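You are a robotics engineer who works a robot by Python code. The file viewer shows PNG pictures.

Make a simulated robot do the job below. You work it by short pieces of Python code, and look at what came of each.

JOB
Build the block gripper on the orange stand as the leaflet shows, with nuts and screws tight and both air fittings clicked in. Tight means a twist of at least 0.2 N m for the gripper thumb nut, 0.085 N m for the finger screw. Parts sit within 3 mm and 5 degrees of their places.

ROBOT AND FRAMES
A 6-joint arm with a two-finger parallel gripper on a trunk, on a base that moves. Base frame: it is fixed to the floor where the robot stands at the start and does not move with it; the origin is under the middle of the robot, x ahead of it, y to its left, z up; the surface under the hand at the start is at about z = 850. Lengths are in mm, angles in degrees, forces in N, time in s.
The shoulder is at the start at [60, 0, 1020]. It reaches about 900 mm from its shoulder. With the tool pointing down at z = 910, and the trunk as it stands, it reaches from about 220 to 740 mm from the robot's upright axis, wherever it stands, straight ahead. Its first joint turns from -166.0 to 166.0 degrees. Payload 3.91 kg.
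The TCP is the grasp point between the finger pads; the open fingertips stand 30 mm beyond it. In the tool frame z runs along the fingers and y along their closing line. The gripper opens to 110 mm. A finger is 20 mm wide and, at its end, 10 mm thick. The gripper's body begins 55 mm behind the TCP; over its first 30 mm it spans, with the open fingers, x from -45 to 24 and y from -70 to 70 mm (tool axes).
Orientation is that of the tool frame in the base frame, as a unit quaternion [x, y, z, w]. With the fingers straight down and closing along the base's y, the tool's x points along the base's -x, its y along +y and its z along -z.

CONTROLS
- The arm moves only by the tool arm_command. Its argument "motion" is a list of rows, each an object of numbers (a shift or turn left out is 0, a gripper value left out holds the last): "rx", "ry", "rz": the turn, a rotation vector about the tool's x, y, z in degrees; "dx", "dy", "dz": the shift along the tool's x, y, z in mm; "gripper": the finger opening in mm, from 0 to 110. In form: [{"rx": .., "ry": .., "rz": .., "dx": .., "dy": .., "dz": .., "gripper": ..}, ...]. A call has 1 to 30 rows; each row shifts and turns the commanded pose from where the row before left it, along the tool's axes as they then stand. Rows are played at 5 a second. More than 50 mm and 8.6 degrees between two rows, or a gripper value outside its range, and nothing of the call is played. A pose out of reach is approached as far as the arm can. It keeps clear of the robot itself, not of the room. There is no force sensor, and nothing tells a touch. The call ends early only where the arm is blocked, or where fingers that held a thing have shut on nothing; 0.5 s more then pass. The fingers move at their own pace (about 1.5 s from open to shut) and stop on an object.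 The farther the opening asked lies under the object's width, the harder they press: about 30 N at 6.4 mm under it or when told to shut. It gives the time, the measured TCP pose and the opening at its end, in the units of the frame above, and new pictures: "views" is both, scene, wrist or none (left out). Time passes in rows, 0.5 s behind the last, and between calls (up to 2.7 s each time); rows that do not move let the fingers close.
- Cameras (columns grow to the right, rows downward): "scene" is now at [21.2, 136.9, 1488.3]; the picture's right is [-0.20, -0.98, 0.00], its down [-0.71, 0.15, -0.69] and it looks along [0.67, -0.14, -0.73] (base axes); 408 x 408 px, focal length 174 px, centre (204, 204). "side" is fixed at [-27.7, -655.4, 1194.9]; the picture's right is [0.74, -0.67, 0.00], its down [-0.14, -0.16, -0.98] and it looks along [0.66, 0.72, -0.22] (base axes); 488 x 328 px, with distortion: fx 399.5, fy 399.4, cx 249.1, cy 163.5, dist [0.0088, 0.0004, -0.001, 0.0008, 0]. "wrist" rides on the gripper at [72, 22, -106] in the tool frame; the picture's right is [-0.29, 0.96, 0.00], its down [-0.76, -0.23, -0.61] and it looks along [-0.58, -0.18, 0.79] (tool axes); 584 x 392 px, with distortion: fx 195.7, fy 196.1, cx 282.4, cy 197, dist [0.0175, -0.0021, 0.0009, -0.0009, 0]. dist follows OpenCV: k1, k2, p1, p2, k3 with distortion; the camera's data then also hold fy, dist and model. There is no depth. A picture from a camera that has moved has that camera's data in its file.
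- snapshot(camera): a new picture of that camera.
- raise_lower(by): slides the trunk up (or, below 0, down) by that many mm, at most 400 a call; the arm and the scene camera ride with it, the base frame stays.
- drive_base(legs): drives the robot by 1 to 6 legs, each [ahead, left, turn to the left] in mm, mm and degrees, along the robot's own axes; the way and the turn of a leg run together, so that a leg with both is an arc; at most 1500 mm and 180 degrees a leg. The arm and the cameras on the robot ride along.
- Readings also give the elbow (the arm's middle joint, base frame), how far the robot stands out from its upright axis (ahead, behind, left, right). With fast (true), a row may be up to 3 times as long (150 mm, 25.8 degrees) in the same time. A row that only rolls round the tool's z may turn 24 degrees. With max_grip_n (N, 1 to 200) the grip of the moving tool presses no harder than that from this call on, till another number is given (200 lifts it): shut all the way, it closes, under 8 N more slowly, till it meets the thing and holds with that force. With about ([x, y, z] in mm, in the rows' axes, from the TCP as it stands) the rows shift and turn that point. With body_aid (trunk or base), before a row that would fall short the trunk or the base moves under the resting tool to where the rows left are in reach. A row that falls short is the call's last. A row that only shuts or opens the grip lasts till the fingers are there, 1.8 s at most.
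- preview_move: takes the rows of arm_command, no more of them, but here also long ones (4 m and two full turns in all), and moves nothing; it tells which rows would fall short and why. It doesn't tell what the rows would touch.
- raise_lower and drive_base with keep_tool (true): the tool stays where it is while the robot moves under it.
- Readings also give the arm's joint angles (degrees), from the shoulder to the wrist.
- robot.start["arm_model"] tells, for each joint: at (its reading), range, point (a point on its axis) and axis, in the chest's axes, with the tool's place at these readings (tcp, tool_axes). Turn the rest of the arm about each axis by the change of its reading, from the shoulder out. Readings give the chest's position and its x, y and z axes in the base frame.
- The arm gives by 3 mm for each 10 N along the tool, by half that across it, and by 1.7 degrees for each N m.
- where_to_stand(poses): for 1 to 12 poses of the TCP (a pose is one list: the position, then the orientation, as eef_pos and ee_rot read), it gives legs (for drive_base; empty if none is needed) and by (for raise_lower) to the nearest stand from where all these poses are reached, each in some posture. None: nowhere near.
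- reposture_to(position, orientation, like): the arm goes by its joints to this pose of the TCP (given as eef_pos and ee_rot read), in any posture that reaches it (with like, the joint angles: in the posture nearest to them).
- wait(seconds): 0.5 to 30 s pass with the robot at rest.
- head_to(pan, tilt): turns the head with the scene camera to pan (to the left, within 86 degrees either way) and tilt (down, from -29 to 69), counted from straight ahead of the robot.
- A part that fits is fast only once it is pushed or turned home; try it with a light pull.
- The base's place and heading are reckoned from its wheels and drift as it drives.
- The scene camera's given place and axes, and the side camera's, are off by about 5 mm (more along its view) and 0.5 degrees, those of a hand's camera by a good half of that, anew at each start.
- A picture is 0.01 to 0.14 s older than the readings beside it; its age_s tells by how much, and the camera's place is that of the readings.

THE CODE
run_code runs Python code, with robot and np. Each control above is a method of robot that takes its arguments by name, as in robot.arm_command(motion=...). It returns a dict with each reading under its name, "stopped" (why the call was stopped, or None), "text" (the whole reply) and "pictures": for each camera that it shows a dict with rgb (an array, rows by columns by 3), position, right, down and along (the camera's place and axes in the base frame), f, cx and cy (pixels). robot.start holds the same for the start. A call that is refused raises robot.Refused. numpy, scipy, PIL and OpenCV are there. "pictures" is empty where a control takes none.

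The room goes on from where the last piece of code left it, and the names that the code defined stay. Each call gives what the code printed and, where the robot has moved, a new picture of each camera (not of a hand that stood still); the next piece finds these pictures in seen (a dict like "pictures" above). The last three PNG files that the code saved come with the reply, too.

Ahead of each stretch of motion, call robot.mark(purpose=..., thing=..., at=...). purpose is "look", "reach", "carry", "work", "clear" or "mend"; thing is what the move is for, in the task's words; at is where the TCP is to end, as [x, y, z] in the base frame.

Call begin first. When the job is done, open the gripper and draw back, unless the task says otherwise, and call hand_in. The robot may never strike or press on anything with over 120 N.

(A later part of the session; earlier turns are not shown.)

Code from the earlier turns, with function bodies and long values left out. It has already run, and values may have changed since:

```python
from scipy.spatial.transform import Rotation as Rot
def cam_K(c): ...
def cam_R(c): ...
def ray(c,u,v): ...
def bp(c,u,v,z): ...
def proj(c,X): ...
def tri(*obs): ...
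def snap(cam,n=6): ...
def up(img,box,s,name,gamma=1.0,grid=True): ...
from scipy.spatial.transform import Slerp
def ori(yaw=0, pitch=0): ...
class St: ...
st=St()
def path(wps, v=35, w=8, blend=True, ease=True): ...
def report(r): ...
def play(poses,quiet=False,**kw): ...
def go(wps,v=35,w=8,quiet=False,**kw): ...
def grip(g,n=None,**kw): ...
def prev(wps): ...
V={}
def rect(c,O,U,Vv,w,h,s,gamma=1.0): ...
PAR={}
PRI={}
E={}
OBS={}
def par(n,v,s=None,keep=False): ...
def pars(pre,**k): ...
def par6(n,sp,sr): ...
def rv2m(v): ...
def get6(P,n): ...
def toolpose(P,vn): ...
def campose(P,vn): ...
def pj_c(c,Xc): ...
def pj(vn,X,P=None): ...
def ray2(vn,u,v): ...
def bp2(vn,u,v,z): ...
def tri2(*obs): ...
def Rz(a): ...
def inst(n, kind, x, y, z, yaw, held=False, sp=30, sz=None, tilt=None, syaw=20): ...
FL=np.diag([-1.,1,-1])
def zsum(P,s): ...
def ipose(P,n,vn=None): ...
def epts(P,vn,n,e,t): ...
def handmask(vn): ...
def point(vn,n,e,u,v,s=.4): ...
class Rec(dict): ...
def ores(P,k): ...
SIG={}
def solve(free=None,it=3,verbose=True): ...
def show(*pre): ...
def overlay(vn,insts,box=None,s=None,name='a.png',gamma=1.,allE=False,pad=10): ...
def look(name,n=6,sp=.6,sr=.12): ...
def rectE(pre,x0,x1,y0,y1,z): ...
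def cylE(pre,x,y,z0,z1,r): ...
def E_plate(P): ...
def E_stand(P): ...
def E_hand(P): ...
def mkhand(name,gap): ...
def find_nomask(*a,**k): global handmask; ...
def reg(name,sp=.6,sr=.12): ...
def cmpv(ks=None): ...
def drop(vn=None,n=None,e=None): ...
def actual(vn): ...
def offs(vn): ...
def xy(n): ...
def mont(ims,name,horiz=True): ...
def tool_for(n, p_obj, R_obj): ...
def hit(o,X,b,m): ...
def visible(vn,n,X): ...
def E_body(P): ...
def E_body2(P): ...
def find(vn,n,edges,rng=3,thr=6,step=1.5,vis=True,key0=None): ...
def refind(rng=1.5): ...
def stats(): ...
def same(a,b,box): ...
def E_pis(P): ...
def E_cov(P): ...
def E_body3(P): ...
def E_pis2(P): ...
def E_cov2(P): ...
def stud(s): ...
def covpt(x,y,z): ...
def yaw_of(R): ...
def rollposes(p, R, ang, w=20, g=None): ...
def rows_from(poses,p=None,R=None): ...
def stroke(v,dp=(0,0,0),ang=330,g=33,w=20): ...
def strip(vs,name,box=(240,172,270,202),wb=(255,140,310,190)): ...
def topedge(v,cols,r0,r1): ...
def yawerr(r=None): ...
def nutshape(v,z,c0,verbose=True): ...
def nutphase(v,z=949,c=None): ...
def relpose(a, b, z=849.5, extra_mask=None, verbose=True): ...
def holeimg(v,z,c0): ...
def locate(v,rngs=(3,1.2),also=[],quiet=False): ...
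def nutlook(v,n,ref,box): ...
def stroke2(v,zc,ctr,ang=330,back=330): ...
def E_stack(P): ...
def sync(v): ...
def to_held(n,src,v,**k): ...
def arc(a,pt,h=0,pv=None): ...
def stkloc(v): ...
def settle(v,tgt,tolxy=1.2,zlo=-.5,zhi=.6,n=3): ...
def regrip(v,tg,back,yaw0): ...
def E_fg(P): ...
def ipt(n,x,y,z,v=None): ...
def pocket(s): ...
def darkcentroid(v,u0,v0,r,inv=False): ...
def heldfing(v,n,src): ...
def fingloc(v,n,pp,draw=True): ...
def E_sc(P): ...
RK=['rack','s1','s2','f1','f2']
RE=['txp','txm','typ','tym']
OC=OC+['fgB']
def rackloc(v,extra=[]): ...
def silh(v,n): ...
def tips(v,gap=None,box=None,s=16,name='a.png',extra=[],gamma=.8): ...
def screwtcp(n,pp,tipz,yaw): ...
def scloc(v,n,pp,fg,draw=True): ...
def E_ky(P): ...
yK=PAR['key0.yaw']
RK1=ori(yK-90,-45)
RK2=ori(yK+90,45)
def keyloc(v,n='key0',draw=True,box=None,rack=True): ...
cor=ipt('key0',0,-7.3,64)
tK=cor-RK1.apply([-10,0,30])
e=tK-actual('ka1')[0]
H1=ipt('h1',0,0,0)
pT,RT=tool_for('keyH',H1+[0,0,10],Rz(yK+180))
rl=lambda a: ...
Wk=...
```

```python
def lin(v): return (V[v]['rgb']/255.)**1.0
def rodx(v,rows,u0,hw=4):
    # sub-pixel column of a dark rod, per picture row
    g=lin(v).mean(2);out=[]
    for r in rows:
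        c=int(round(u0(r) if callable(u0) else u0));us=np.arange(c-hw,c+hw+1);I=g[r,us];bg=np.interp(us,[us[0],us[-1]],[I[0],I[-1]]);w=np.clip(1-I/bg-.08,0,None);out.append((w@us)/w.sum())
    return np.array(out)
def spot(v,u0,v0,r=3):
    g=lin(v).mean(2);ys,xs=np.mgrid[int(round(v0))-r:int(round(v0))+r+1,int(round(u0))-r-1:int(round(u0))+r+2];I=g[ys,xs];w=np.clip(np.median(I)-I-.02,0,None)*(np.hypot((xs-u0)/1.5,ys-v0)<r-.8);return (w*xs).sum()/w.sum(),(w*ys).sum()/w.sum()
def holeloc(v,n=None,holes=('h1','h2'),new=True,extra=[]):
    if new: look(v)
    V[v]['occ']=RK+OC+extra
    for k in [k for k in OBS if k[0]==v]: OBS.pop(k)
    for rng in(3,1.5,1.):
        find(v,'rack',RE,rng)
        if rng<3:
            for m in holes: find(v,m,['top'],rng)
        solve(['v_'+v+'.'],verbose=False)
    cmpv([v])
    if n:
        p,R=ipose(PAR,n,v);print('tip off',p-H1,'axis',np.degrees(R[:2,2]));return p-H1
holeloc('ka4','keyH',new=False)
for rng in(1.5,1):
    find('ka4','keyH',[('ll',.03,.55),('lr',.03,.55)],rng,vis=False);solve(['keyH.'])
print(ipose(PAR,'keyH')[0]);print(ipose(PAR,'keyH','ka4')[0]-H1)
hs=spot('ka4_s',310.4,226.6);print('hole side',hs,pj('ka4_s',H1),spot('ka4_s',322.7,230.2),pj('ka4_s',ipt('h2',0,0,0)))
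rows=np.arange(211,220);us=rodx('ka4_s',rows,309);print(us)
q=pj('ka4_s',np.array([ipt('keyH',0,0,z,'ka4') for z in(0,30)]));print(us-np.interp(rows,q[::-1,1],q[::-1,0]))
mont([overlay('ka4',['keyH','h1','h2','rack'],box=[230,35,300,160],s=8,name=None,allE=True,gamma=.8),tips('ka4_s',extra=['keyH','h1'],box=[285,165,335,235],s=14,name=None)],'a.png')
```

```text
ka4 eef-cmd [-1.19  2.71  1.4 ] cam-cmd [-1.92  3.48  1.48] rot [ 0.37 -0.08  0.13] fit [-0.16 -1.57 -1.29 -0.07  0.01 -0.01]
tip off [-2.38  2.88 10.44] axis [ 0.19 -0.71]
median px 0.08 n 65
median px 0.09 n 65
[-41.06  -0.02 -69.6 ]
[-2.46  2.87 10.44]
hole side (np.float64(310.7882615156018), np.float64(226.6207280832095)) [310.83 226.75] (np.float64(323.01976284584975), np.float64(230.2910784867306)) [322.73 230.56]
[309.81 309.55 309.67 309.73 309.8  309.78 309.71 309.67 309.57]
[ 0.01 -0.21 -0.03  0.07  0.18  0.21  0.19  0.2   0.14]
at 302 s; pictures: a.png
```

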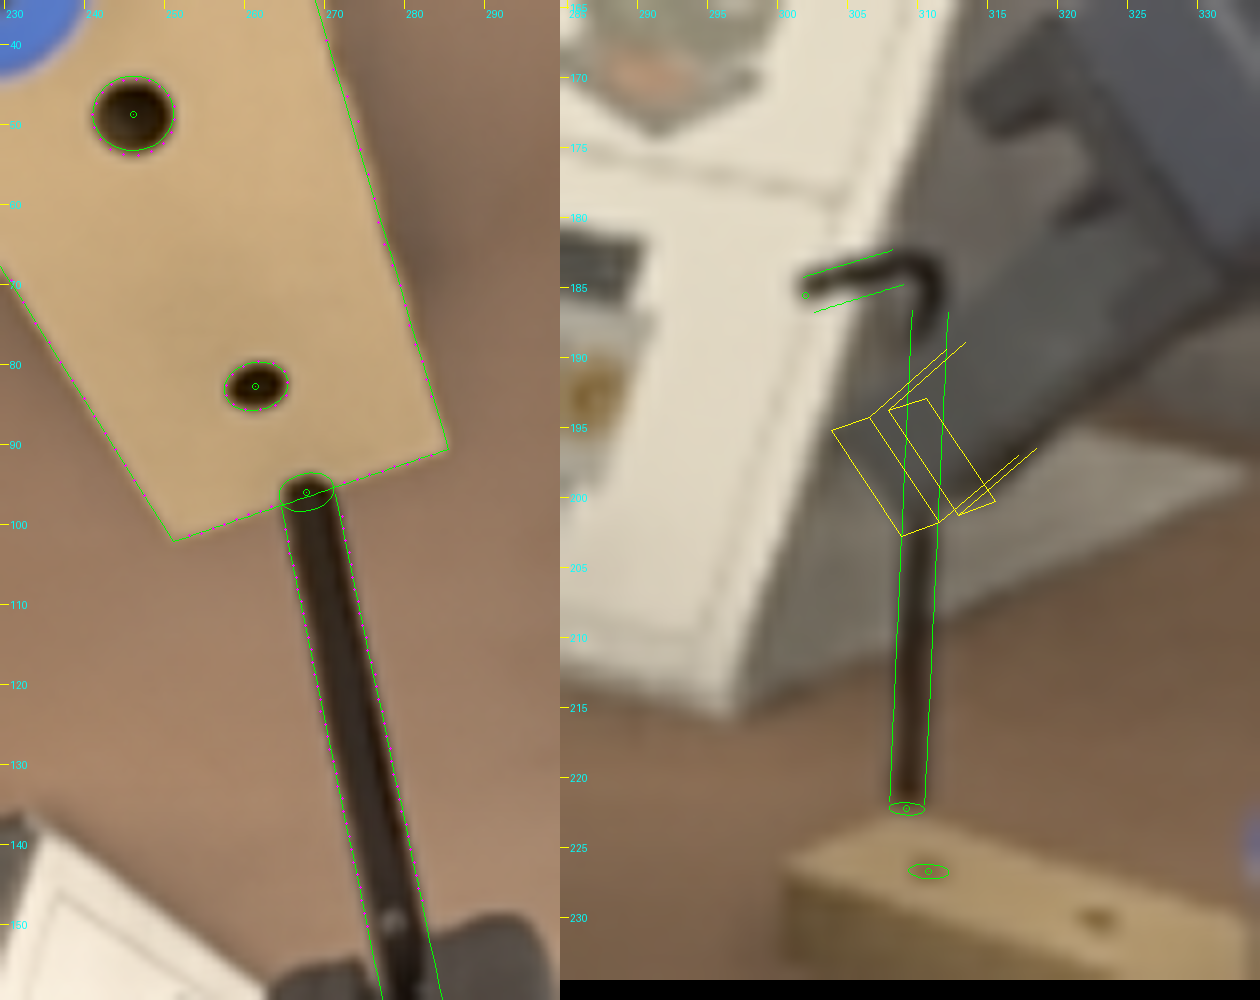

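```python
def tippose(n,d,rv=(0,0,0),p=None,R=None):
    p=st.p if p is None else p;R=st.R if R is None else R
    a=FL@ipose(PAR,n)[0];Q=Rot.from_rotvec(rv,degrees=True)*R;return p+R.apply(a)+np.array(d,float)-Q.apply(a),Q,None
def sidechk(v,n,z0=4,z1=20):
    q=pj(v+'_s',np.array([ipt(n,0,0,z,v) for z in(z0,z1)]));rows=np.arange(int(np.ceil(q[1,1])),int(q[0,1])+1);f=lambda r:np.interp(r,q[::-1,1],q[::-1,0]);d=rodx(v+'_s',rows,f)-f(rows);print('side px',np.round(np.median(d),2),'+-',d.std().round(2));return np.median(d)
def hshow(v,n): mont([overlay(v,[n,'h1','h2','rack'],box=[235,50,295,130],s=10,name=None,allE=True,gamma=.8),overlay(v+'_s',[n,'h1'],box=[290,180,330,237],s=14,name=None,allE=True,gamma=.8)],'a.png')
go([tippose('keyH',[2.1,-2.2,-7.5],(-.6,-.15,0))],v=5)
d=holeloc('ka5','keyH',holes=('h2',));sidechk('ka5','keyH');hshow('ka5','keyH')
```

```text
t 302.6 pos [644.5, -139.7, 949.0] err [-1.69  3.79  3.19] rot err [ 0.36 -0.34 -0.01] gap 5.0 J [26.8, 44.1, 0.0, 78.9, 38.1, 84.3, -133.4]  
ka5 eef-cmd [-1.69  3.79  3.19] cam-cmd [-2.71  1.74  1.7 ] rot [ 0.22 -0.32  0.11] fit [ 0.55 -0.5  -0.49 -0.01 -0.03  0.  ]
tip off [-0.06 -0.1   3.93] axis [-0.24 -0.06]
side px -0.04 +- 0.03
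at 303 s; pictures: scene, wrist, side, a.png
```

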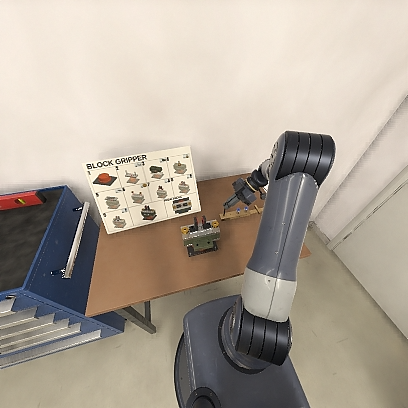

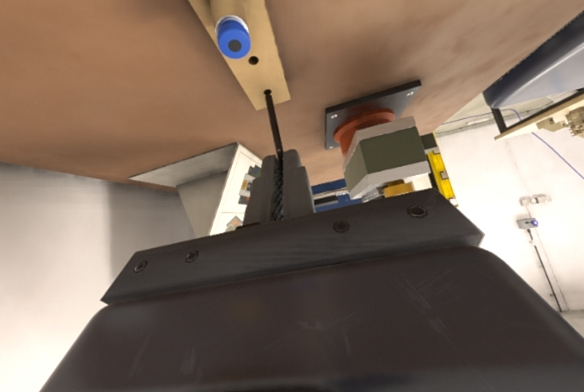

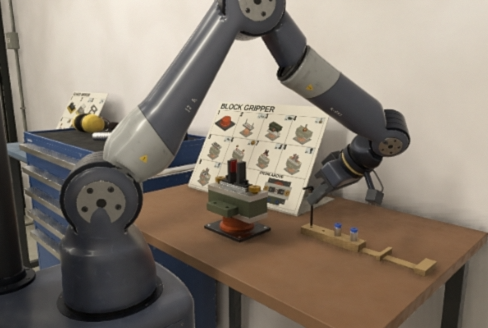

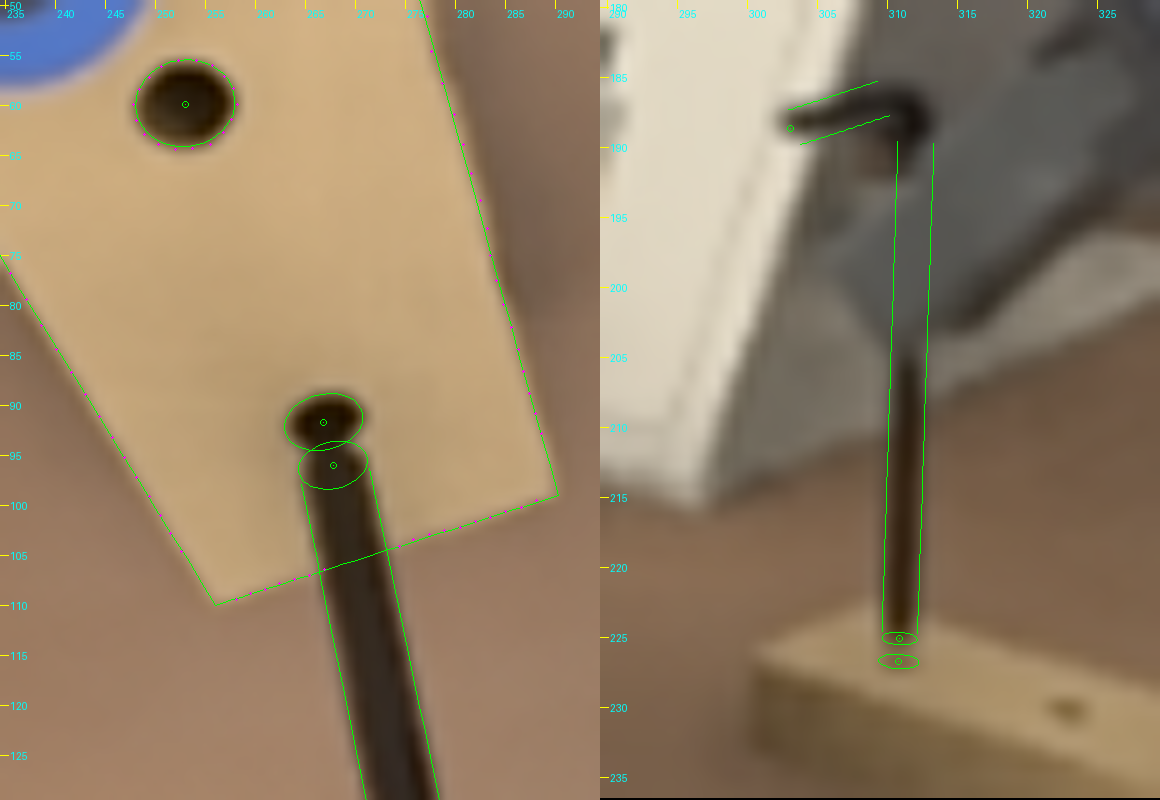

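```python
play([tippose('keyH',[0,0,-z]) for z in(2.5,5,7)])
d=holeloc('ka6','keyH',holes=('h2',));sidechk('ka6','keyH',8,24);hshow('ka6','keyH');print(offs('ka5'),offs('ka6'))
```

```text
t 303.4 pos [644.4, -141.6, 941.0] err [-1.79  1.89  2.19] rot err [ 0.36 -0.34 -0.01] gap 5.0 J [27.0, 44.7, 0.0, 79.2, 38.1, 83.7, -134.0]  
ka6 eef-cmd [-1.79  1.89  2.19] cam-cmd [-2.18  0.98  1.45] rot [ 0.41 -0.44 -0.06] fit [-0.67 -0.52 -0.23 -0.    0.03  0.03]
tip off [-0.62 -0.63 -2.99] axis [-0.31 -0.25]
side px 0.02 +- 0.02
[-2.16  1.24  1.21] [-2.85  0.45  1.22]
at 303 s; pictures: scene, wrist, side, a.png
```

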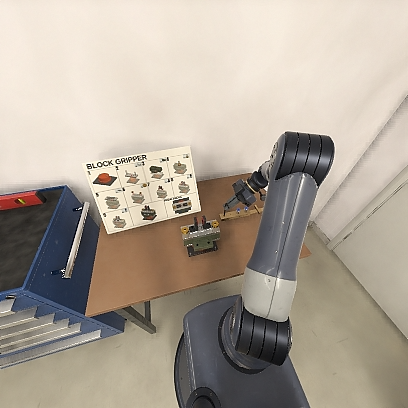

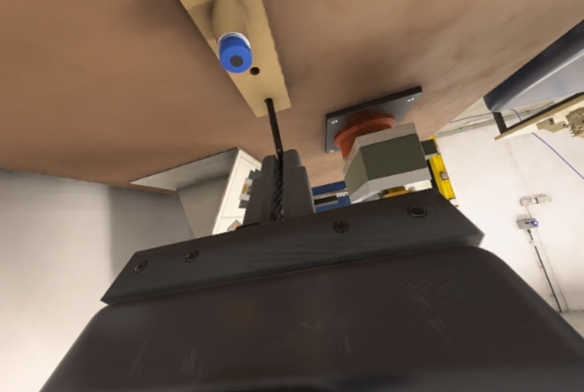

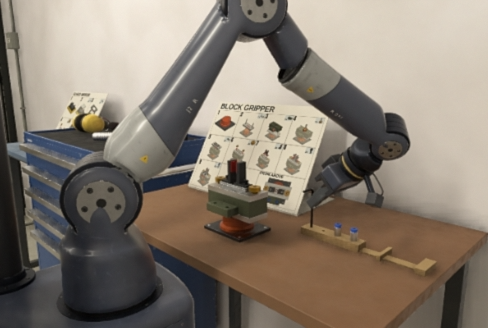

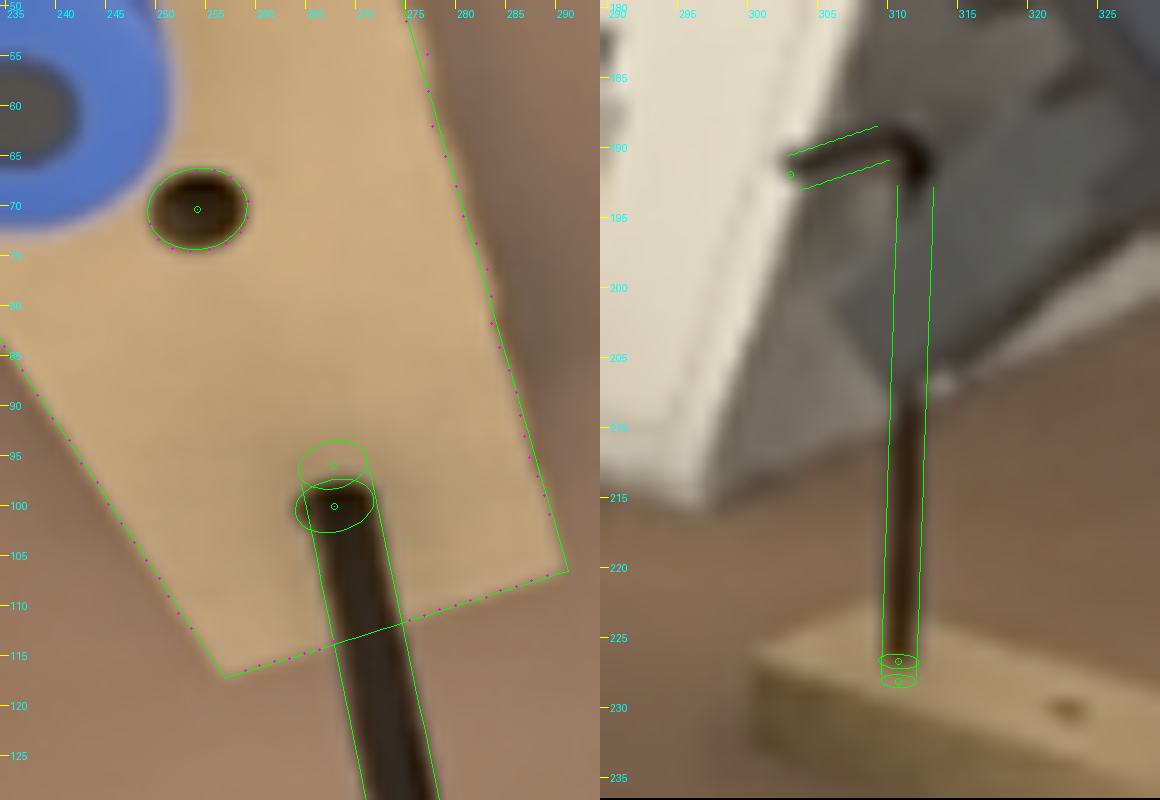

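```python
play([tippose('keyH',[.3,.3,-z]) for z in(2.5,5,6.5)])
d=holeloc('ka7','keyH',holes=());sidechk('ka7','keyH',14,30);hshow('ka7','keyH');print(offs('ka7'))
```

```text
t 304.2 pos [645.2, -141.4, 935.1] err [-1.29  1.79  2.79] rot err [ 0.25 -0.3   0.09] gap 5.0 J [26.9, 45.4, 0.0, 79.2, 38.2, 83.1, -134.4]  
ka7 eef-cmd [-1.29  1.79  2.79] cam-cmd [-1.32  1.67  2.08] rot [ 0.34 -0.38  0.04] fit [-0.87 -0.16 -0.28 -0.01  0.04  0.02]
tip off [ 0.22  0.62 -8.94] axis [-0.24 -0.17]
side px 0.27 +- 0.03
[-2.19  1.51  1.8 ]
at 304 s; pictures: scene, wrist, side, a.png
```

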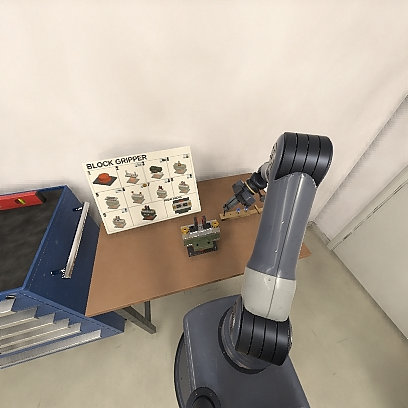

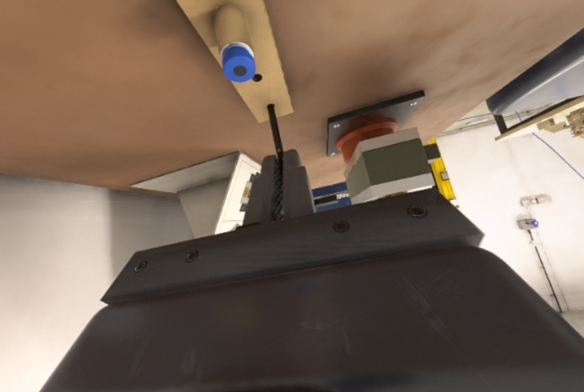

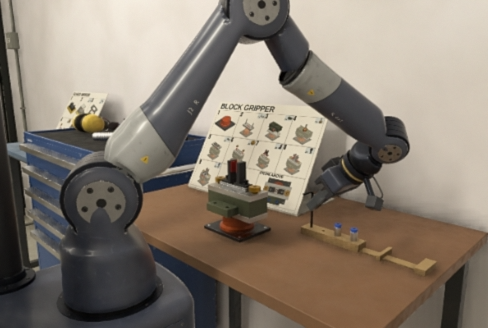

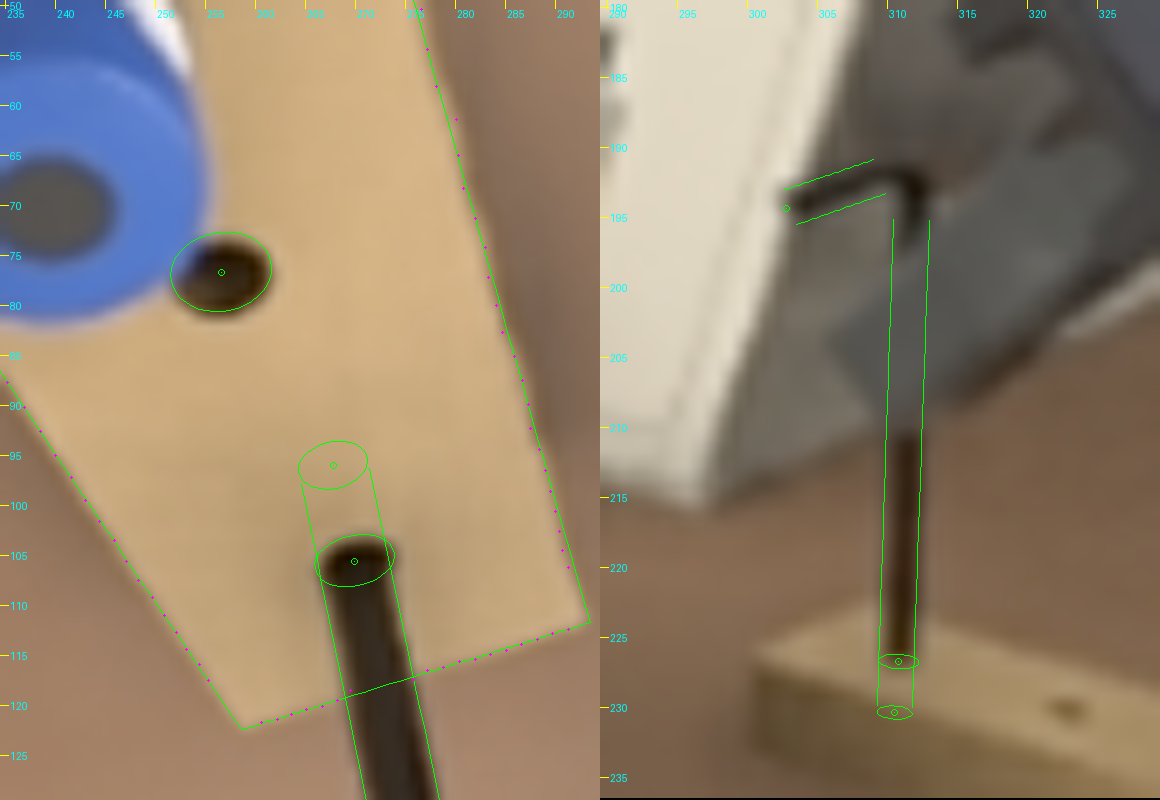

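```python
robot.mark(purpose='clear',thing='hex key',at=[645.,-165.,960.])
play([(st.p,st.R,13),(st.p,st.R,20),(st.p,st.R,28)])
holeloc('ka8',None,holes=())
p,R=ipose(PAR,'keyH','ka7');inst('key1','key',H1[0],H1[1],p[2],yK+180,sp=.4,sz=2,tilt=8,syaw=15)
mont([overlay('ka8',['key1','h1','rack'],box=[240,80,350,230],s=6,name=None,allE=True,gamma=.7),overlay('ka8_s',['key1','h1'],box=[290,180,330,237],s=14,name=None,allE=True,gamma=.8)],'a.png')
```

```text
t 305.6 pos [645.2, -141.1, 934.7] err [-1.29  2.09  2.39] rot err [ 0.36 -0.19  0.05] gap 27.8 J [26.8, 45.5, 0.0, 79.1, 38.2, 83.1, -134.2]  
ka8 eef-cmd [-1.29  2.09  2.39] cam-cmd [-2.11  2.38  2.25] rot [ 0.35 -0.16  0.03] fit [ 0.31 -0.56 -1.16 -0.05 -0.01  0.03]
at 306 s; pictures: scene, wrist, side, a.png
```

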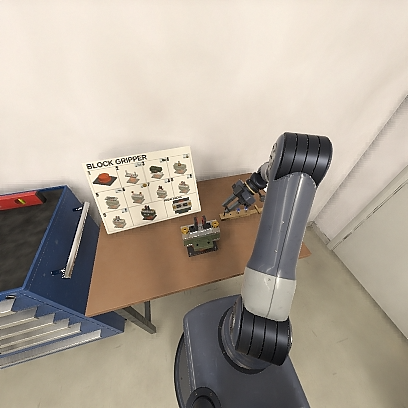

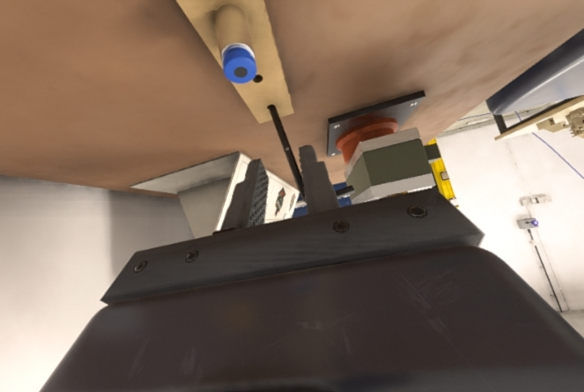

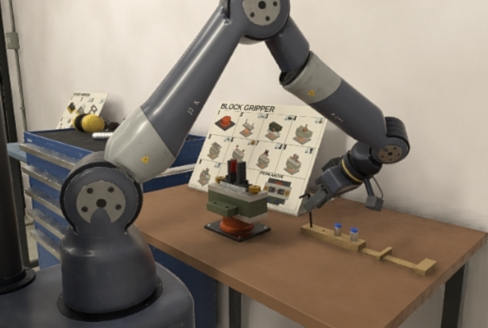

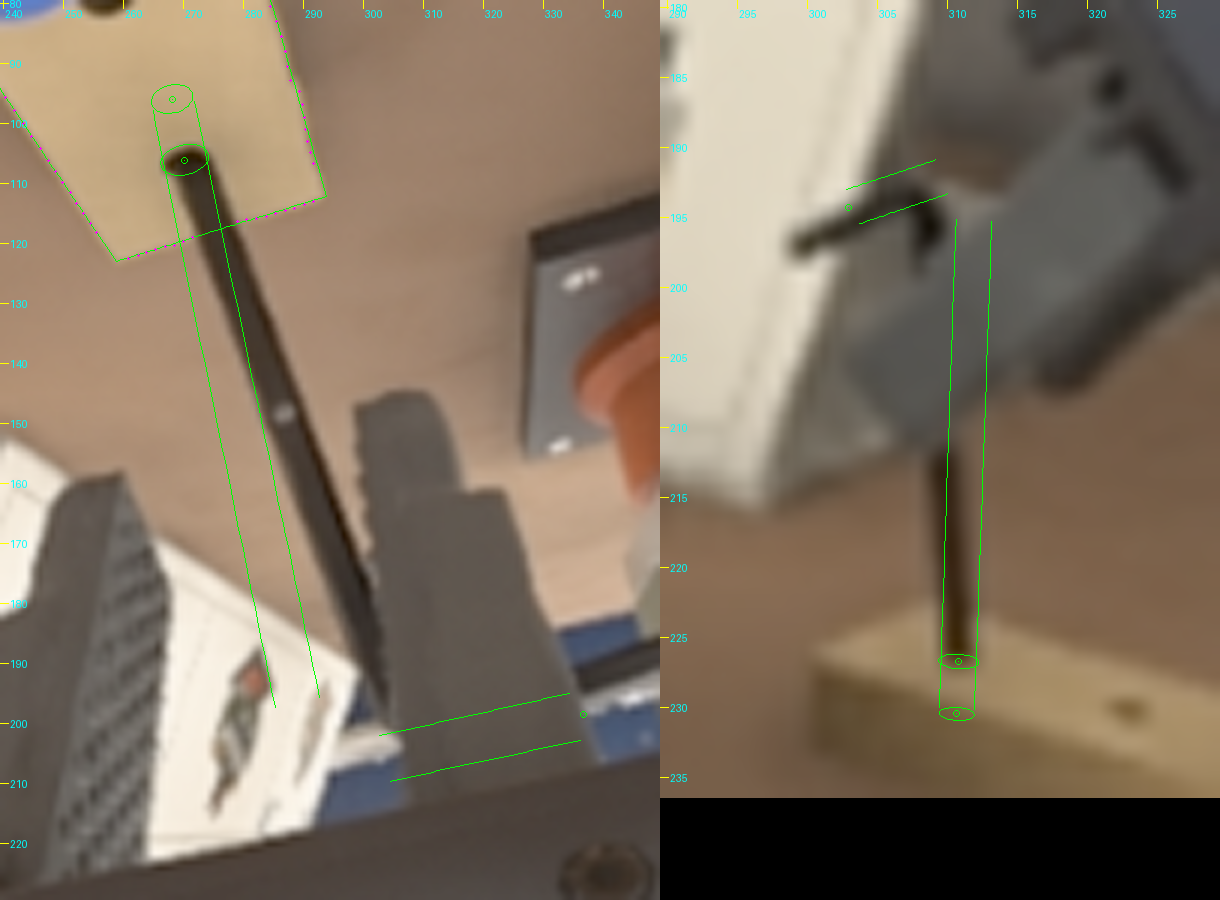

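```python
holeloc('ka9',None,holes=())
PAR['key1.tb']=-7.;PAR['key1.x']+=.5;PRI['key1.x']=(PAR['key1.x'],.4);PAR['key1.z']-=1
for rng in(2.5,1.5,1):
    find('ka9','key1',[('ll',.16,.65),('lr',.16,.65),('sl',.75,.97),('sr',.75,.97)],rng,vis=False);find('ka9_s','key1',[('ll',.14,.46),('lr',.14,.46),('sl',.6,.95),('sr',.6,.95)],min(rng,1.5),vis=False);solve(['key1.'])
print({k:(round(PAR[k],2),round(SIG[k],2)) for k in PAR if k.startswith(('key1'))})
tp,tR=actual('ka9');print([np.round((ipt('key1',0,0,z)-tp)@tR,1) for z in(60,72,80,91)],np.round((ipt('key1',20,0,91.6)-tp)@tR,1))
mont([overlay('ka9',['key1','h1','rack'],box=[240,80,370,230],s=6,name=None,allE=True,gamma=.7),overlay('ka9_s',['key1','h1'],box=[290,180,330,237],s=14,name=None,allE=True,gamma=.8)],'a.png')
```

```text
ka9 eef-cmd [-1.29  2.09  2.39] cam-cmd [-2.11  2.38  2.25] rot [ 0.35 -0.16  0.03] fit [ 0.31 -0.56 -1.16 -0.05 -0.01  0.04]
median px 0.09 n 88
median px 0.09 n 88
median px 0.1 n 88
{'key1.x': (np.float64(644.26), np.float64(0.28)), 'key1.y': (np.float64(-122.61), np.float64(0.38)), 'key1.yaw': (np.float64(178.15), np.float64(5.56)), 'key1.z': (np.float64(856.18), np.float64(1.51)), 'key1.ta': (np.float64(0.56), np.float64(1.12)), 'key1.tb': (np.float64(-7.95), np.float64(0.44))}
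[array([-0.8,  7.9, 25.7]), array([-9.1,  9.5, 17.2]), array([-14.7,  10.5,  11.6]), array([-22.3,  12. ,   3.8])] [-22.   31.8   6.5]
at 306 s; pictures: a.png
```

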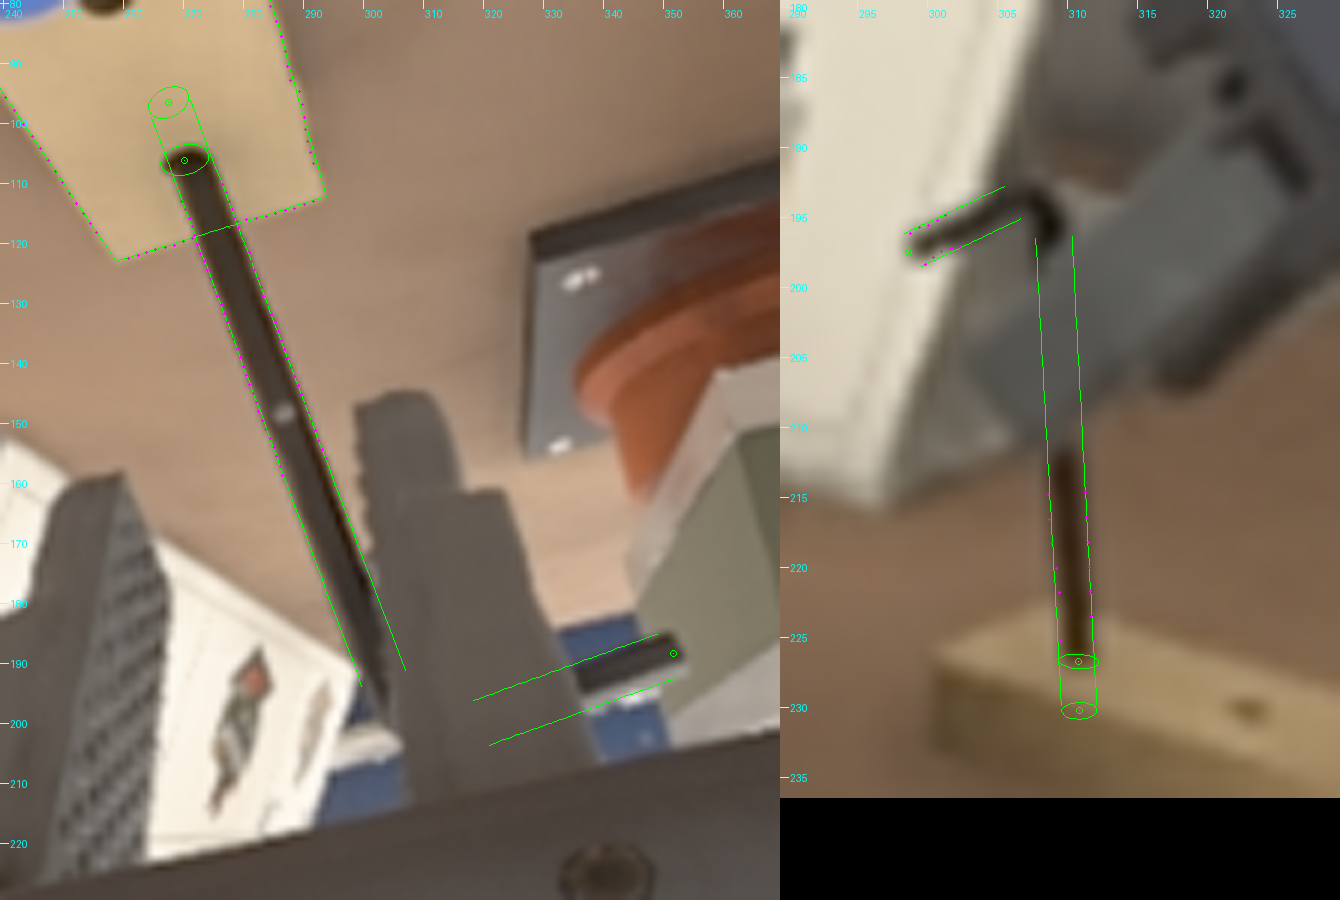

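```python
a2=st.R.apply([0,0,1])
play([(st.p-a2*2,st.R,35),(st.p-a2*5,st.R,40)])
holeloc('ka10',None,holes=())
mont([overlay('ka10',['key1','h1','rack'],box=[240,80,370,230],s=6,name=None,allE=True,gamma=.7),overlay('ka10_s',['key1','h1'],box=[290,180,330,237],s=14,name=None,allE=True,gamma=.8)],'a.png')
```

```text
t 306.3 pos [646.7, -143.5, 938.3] err [0.04 3.18 2.42] rot err [ 0.32 -0.16 -0.03] gap 39.8 J [27.1, 45.4, 0.0, 78.6, 38.0, 83.8, -134.0]  
ka10 eef-cmd [0.04 3.18 2.42] cam-cmd [-1.39  2.14  1.03] rot [ 0.29 -0.16  0.04] fit [-0.24  0.13  0.13  0.01  0.02  0.04]
at 306 s; pictures: scene, wrist, side, a.png
```

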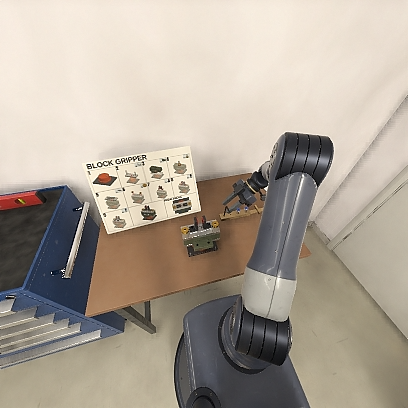

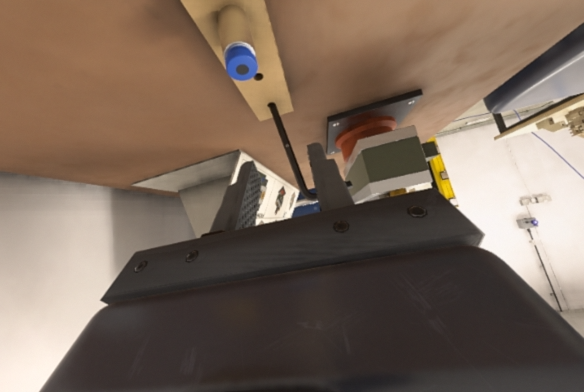

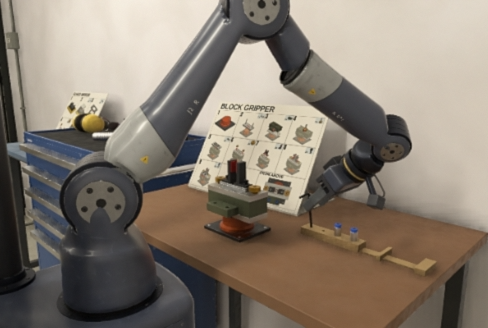

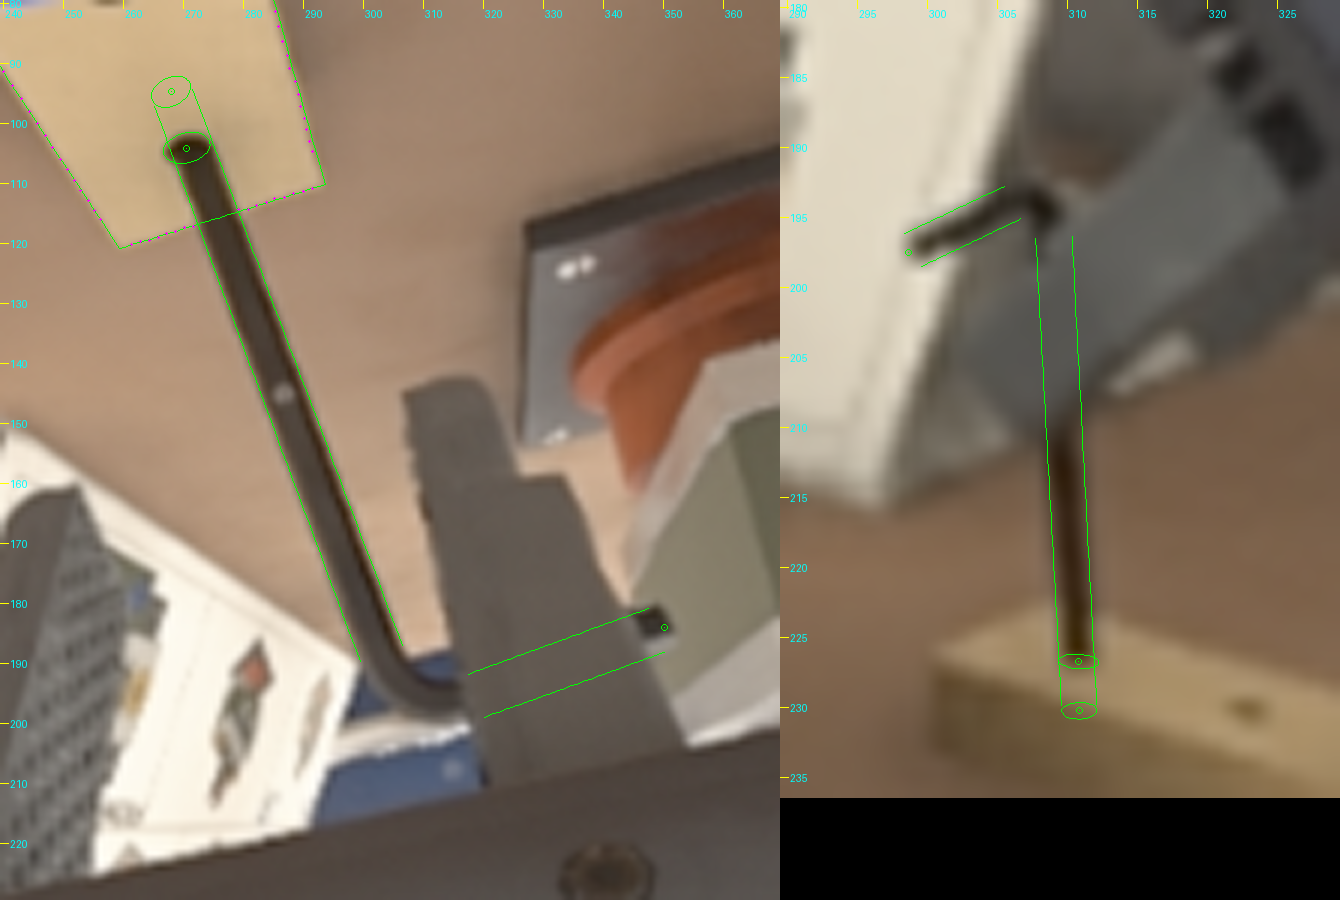

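```python
def keytool(n,z=90):
    p,R=ipose(PAR,n);return p+R[:,2]*z,Rot.from_matrix(R@np.diag([1,-1,-1.]))
sync('ka10')
pG,RG=keytool('key1');aG=RG.apply([0,0,1]);print(pG,aG,RG.apply([1,0,0]))
sl=Slerp([0,1],Rot.concatenate([st.R,RG]))
W=[(st.p-a2*36,st.R),([640,-168,1000],sl(.3),34),([630,-145,1008],sl(.7),30),(pG-aG*56,RG),(pG-aG*42,RG)]
def keyclear(P_,n):
    K=np.array([ipt(n,0,0,z) for z in np.arange(10,92,2)]+[ipt(n,x,0,91.6) for x in np.arange(0,33,2)]);out=[];g=st.g
    for p,R,gg in P_:
        g=gg if gg is not None else g;X=R.inv().apply(K-p);X[:,1]=abs(X[:,1]);lo=np.array([-10,g/2,-55]);hi=np.array([10,g/2+14,30])
        out.append(np.linalg.norm(np.maximum(np.maximum(lo-X,X-hi),0),axis=1).min()-2.9)
    return np.round(out)
print(keyclear(path(W,16,7),'key1'))
robot.mark(purpose='reach',thing='hex key',at=[float(x) for x in pG])
go(W,v=16,w=7)
holeloc('kb1',None,holes=('h2',))
mont([overlay('kb1',['key1','h1','h2','rack'],box=[235,95,335,185],s=8,name=None,allE=True,gamma=.7),tips('kb1_s',extra=['key1','h1'],box=[290,170,330,237],s=12,name=None,gamma=.8)],'a.png')
```

```text
[ 631.82 -123.48  945.31] [ 0.14  0.01 -0.99] [-0.99  0.03 -0.14]
[ 7.  9. 16. 17. 22. 27. 32. 32. 31. 30. 30. 30. 30. 28. 27. 26. 26. 19. 15.]
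t 311.1 pos [625.5, -123.8, 986.3] err [-0.51  0.08 -0.6 ] rot err [-0.02 -0.21  0.24] gap 30.9 J [9.5, 21.9, 0.0, 94.9, 2.2, 55.2, -8.9]  
kb1 eef-cmd [-0.51  0.08 -0.6 ] cam-cmd [-0.6   0.62  0.42] rot [-0.09 -0.26  0.21] fit [-1.22 -0.61 -0.44 -0.05  0.1  -0.03]
at 311 s; pictures: scene, wrist, side, a.png
```

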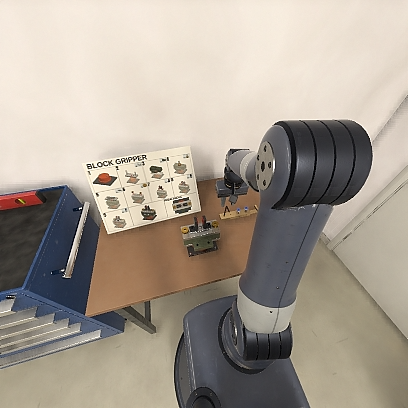

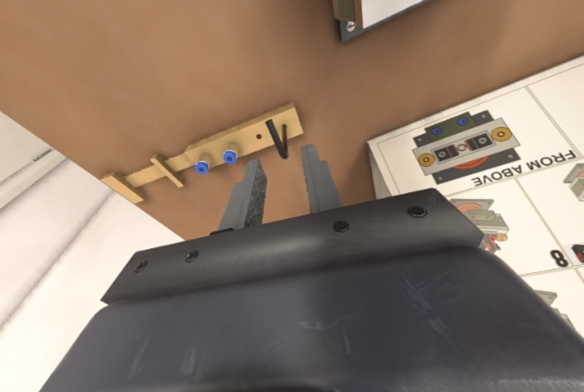

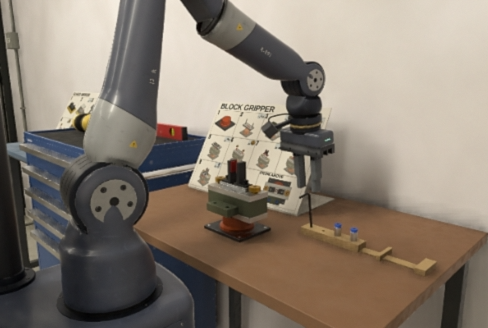

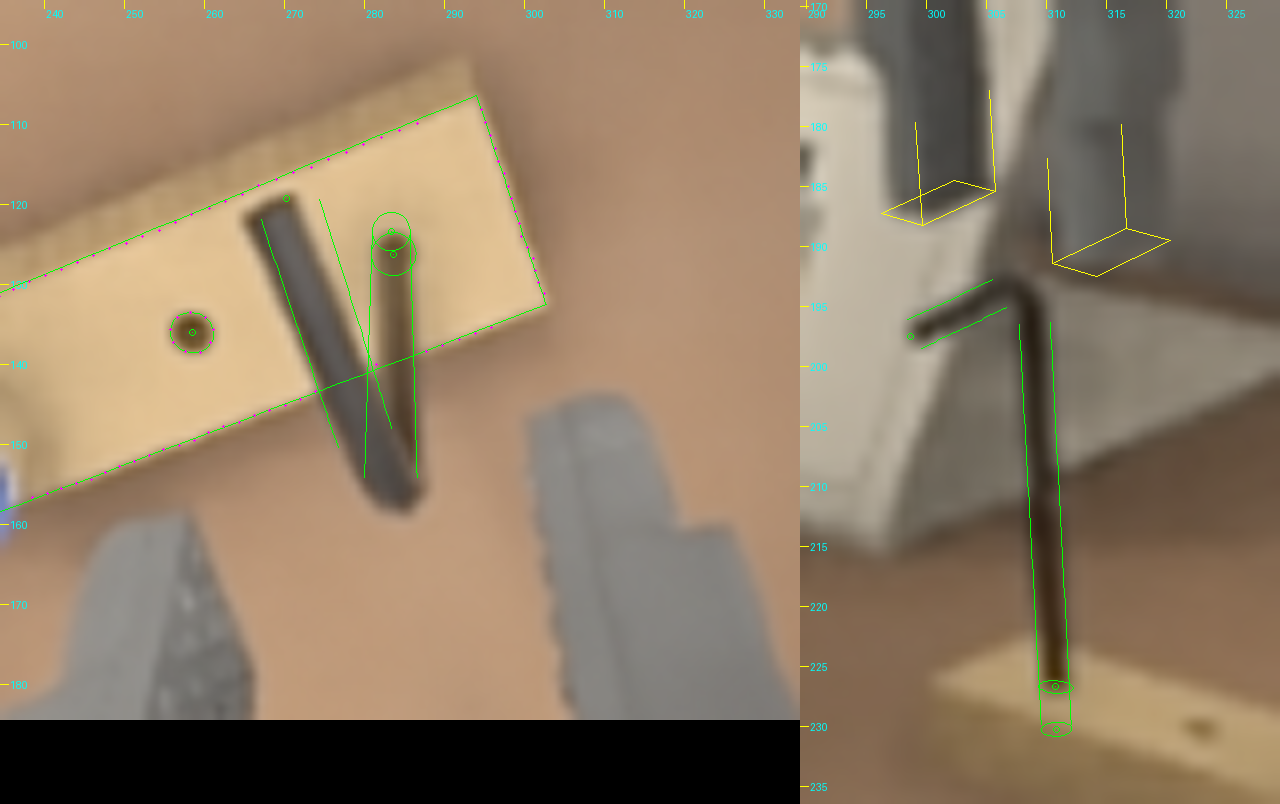

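```python
PAR['key1.yaw']=181.5
for rng in(2,1.3,1):
    find('ka10','key1',[('ll',.16,.95),('lr',.16,.95)],rng,vis=False)
    find('kb1','key1',[('ll',.2,.55),('lr',.2,.95),('sl',.05,.95),('sr',.3,.95)],rng,vis=False)
    find('kb1_s','key1',[('ll',.14,.95),('lr',.14,.95),('sl',.1,.9),('sr',.1,.9)],min(rng,1.3),vis=False);solve(['key1.','v_kb1.','v_ka10.'])
print({k:(round(PAR[k],2),round(SIG[k],2)) for k in PAR if k.startswith(('key1'))})
mont([overlay('kb1',['key1'],box=[255,110,300,165],s=12,name=None,allE=True,gamma=.7),overlay('kb1_s',['key1'],box=[290,185,320,237],s=12,name=None,gamma=.8)],'b.png')
pG,RG=keytool('key1');tp,tR=actual('kb1');dR=RG*Rot.from_matrix(tR).inv();print(pG-tp,dR.as_rotvec(degrees=True))
go([(st.p+pG-tp,dR*st.R,20)],v=10)
holeloc('kb2',None,holes=())
for rng in(2,1.3,1):
    find('kb2','key1',[('ll',.2,.5),('lr',.2,.7),('sl',.05,.95),('sr',.4,.95)],rng,vis=False);solve(['v_kb2.'],verbose=False)
def keyintool(n,v):
    tp,tR=actual(v);p,R=ipose(PAR,n,v);print('key in tool: tip',(p-tp)@tR,'at 80',(p+80*R[:,2]-tp)@tR,'twist',np.degrees((R[:,0]@tR)[1]).round(2))
keyintool('key1','kb2')
mont([overlay('kb2',['key1','h1','rack'],box=[245,115,325,210],s=8,name=None,allE=True,gamma=.7),tips('kb2_s',extra=['key1','h1'],box=[290,170,330,237],s=12,name=None,gamma=.8)],'a.png')
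```

```text
median px 0.1 n 482
median px 0.1 n 482
median px 0.1 n 482
{'key1.x': (np.float64(644.21), np.float64(0.17)), 'key1.y': (np.float64(-122.49), np.float64(0.26)), 'key1.yaw': (np.float64(182.46), np.float64(0.77)), 'key1.z': (np.float64(857.0), np.float64(0.31)), 'key1.ta': (np.float64(0.12), np.float64(0.32)), 'key1.tb': (np.float64(-7.99), np.float64(0.26))}
[  7.54   1.29 -40.74] [-0.91  0.08  4.03]
t 312.8 pos [634.0, -123.2, 946.0] err [ 0.45 -0.61 -0.16] rot err [-0.07 -0.19  0.27] gap 19.8 J [9.0, 26.9, 0.0, 96.0, 1.8, 49.2, -12.3]  
kb2 eef-cmd [ 0.45 -0.61 -0.16] cam-cmd [1.87 0.25 0.17] rot [-0.19 -0.17  0.1 ] fit [-1.46 -0.43 -0.31 -0.04  0.08 -0.03]
key in tool: tip [ 2.05  0.46 89.72] at 80 [2.15 0.4  9.72] twist -0.08
at 313 s; pictures: scene, wrist, side, b.png, a.png
```

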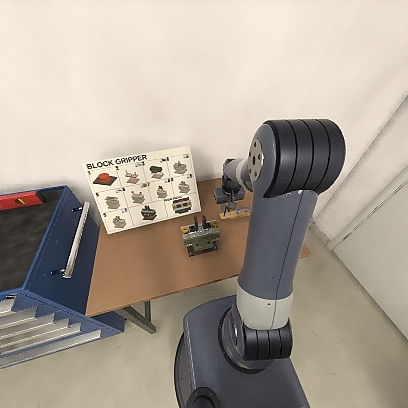

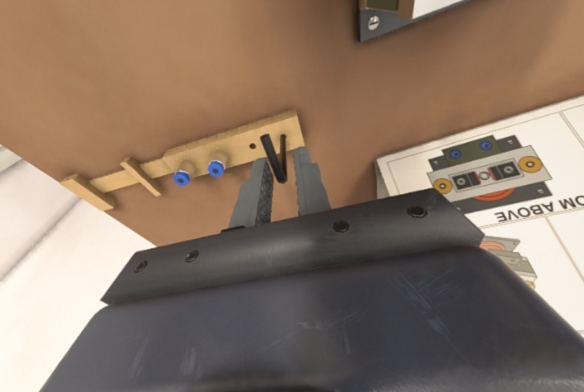

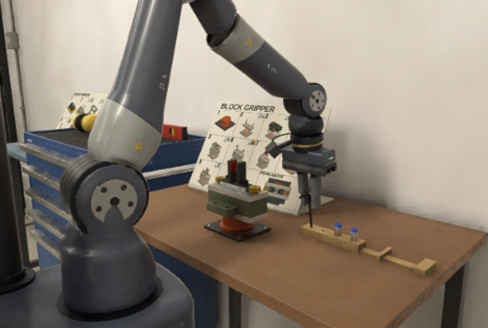

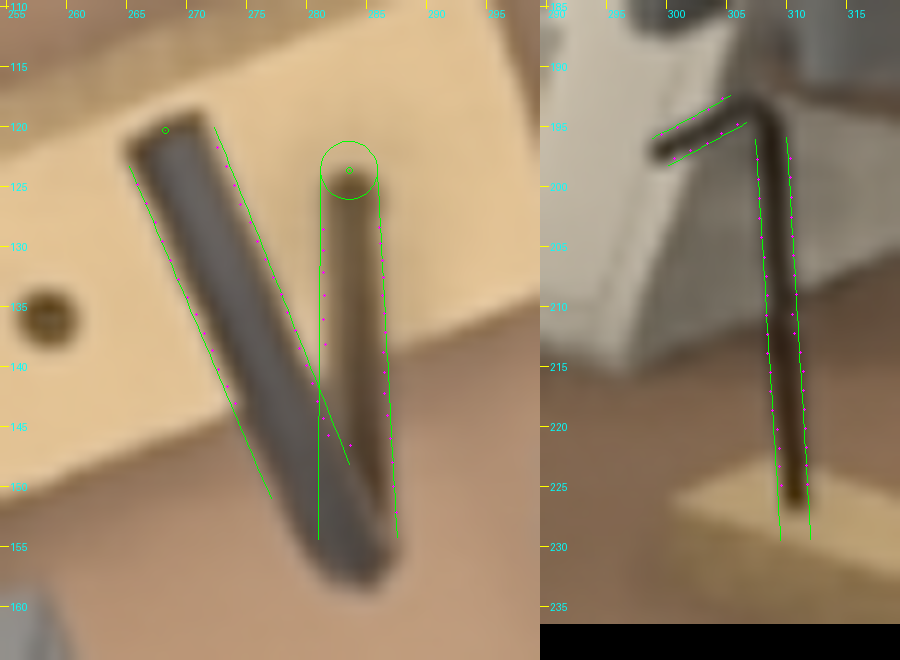

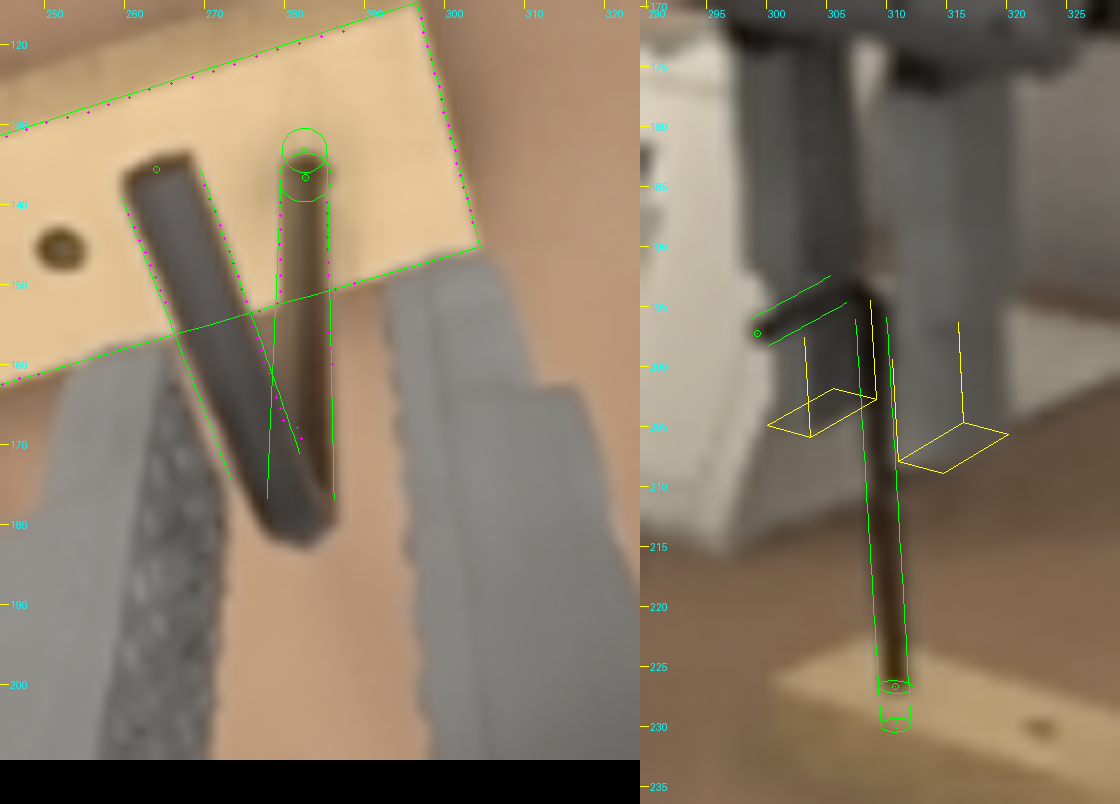

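```python
def kbloc(v,n='key1'):
    holeloc(v,None,holes=('h2',))
    for rng in(2,1.3,1):
        find(v,n,[('ll',.2,.5),('lr',.2,.7),('sl',.05,.95),('sr',.4,.95)],rng,vis=False);solve(['v_'+v+'.'],verbose=False)
    keyintool(n,v)
    mont([overlay(v,[n,'h1','rack'],box=[245,115,325,210],s=8,name=None,allE=True,gamma=.7),tips(v+'_s',extra=[n,'h1'],box=[290,170,330,237],s=12,name=None,gamma=.8)],'a.png')
play([(st.p+st.R.apply([1.5,.25,.5]),st.R,15)])
kbloc('kb3')
print({k:(round(PAR[k],2),round(SIG.get(k,0),2)) for k in PAR if k.startswith('mount')})
```

```text
t 313.4 pos [633.9, -123.3, 945.7] err [ 1.77 -0.9   0.24] rot err [-0.18 -0.19  0.27] gap 14.6 J [9.0, 26.8, 0.0, 96.3, 1.7, 49.0, -12.4]  
kb3 eef-cmd [ 1.77 -0.9   0.24] cam-cmd [ 1.04 -0.96  0.5 ] rot [-0.23 -0.12  0.19] fit [-1.21  0.28 -0.33  0.01  0.06 -0.02]
key in tool: tip [-0.02  0.59 89.51] at 80 [0.11 0.47 9.51] twist -0.0
{'mount.x': (np.float64(-4.26), np.float64(0.23)), 'mount.y': (np.float64(-0.43), np.float64(0.17)), 'mount.z': (np.float64(1.72), np.float64(0.41)), 'mount.a': (np.float64(0.27), np.float64(0.05)), 'mount.b': (np.float64(-0.08), np.float64(0.06)), 'mount.c': (np.float64(0.01), np.float64(0.06))}
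at 313 s; pictures: scene, wrist, side, a.png
```

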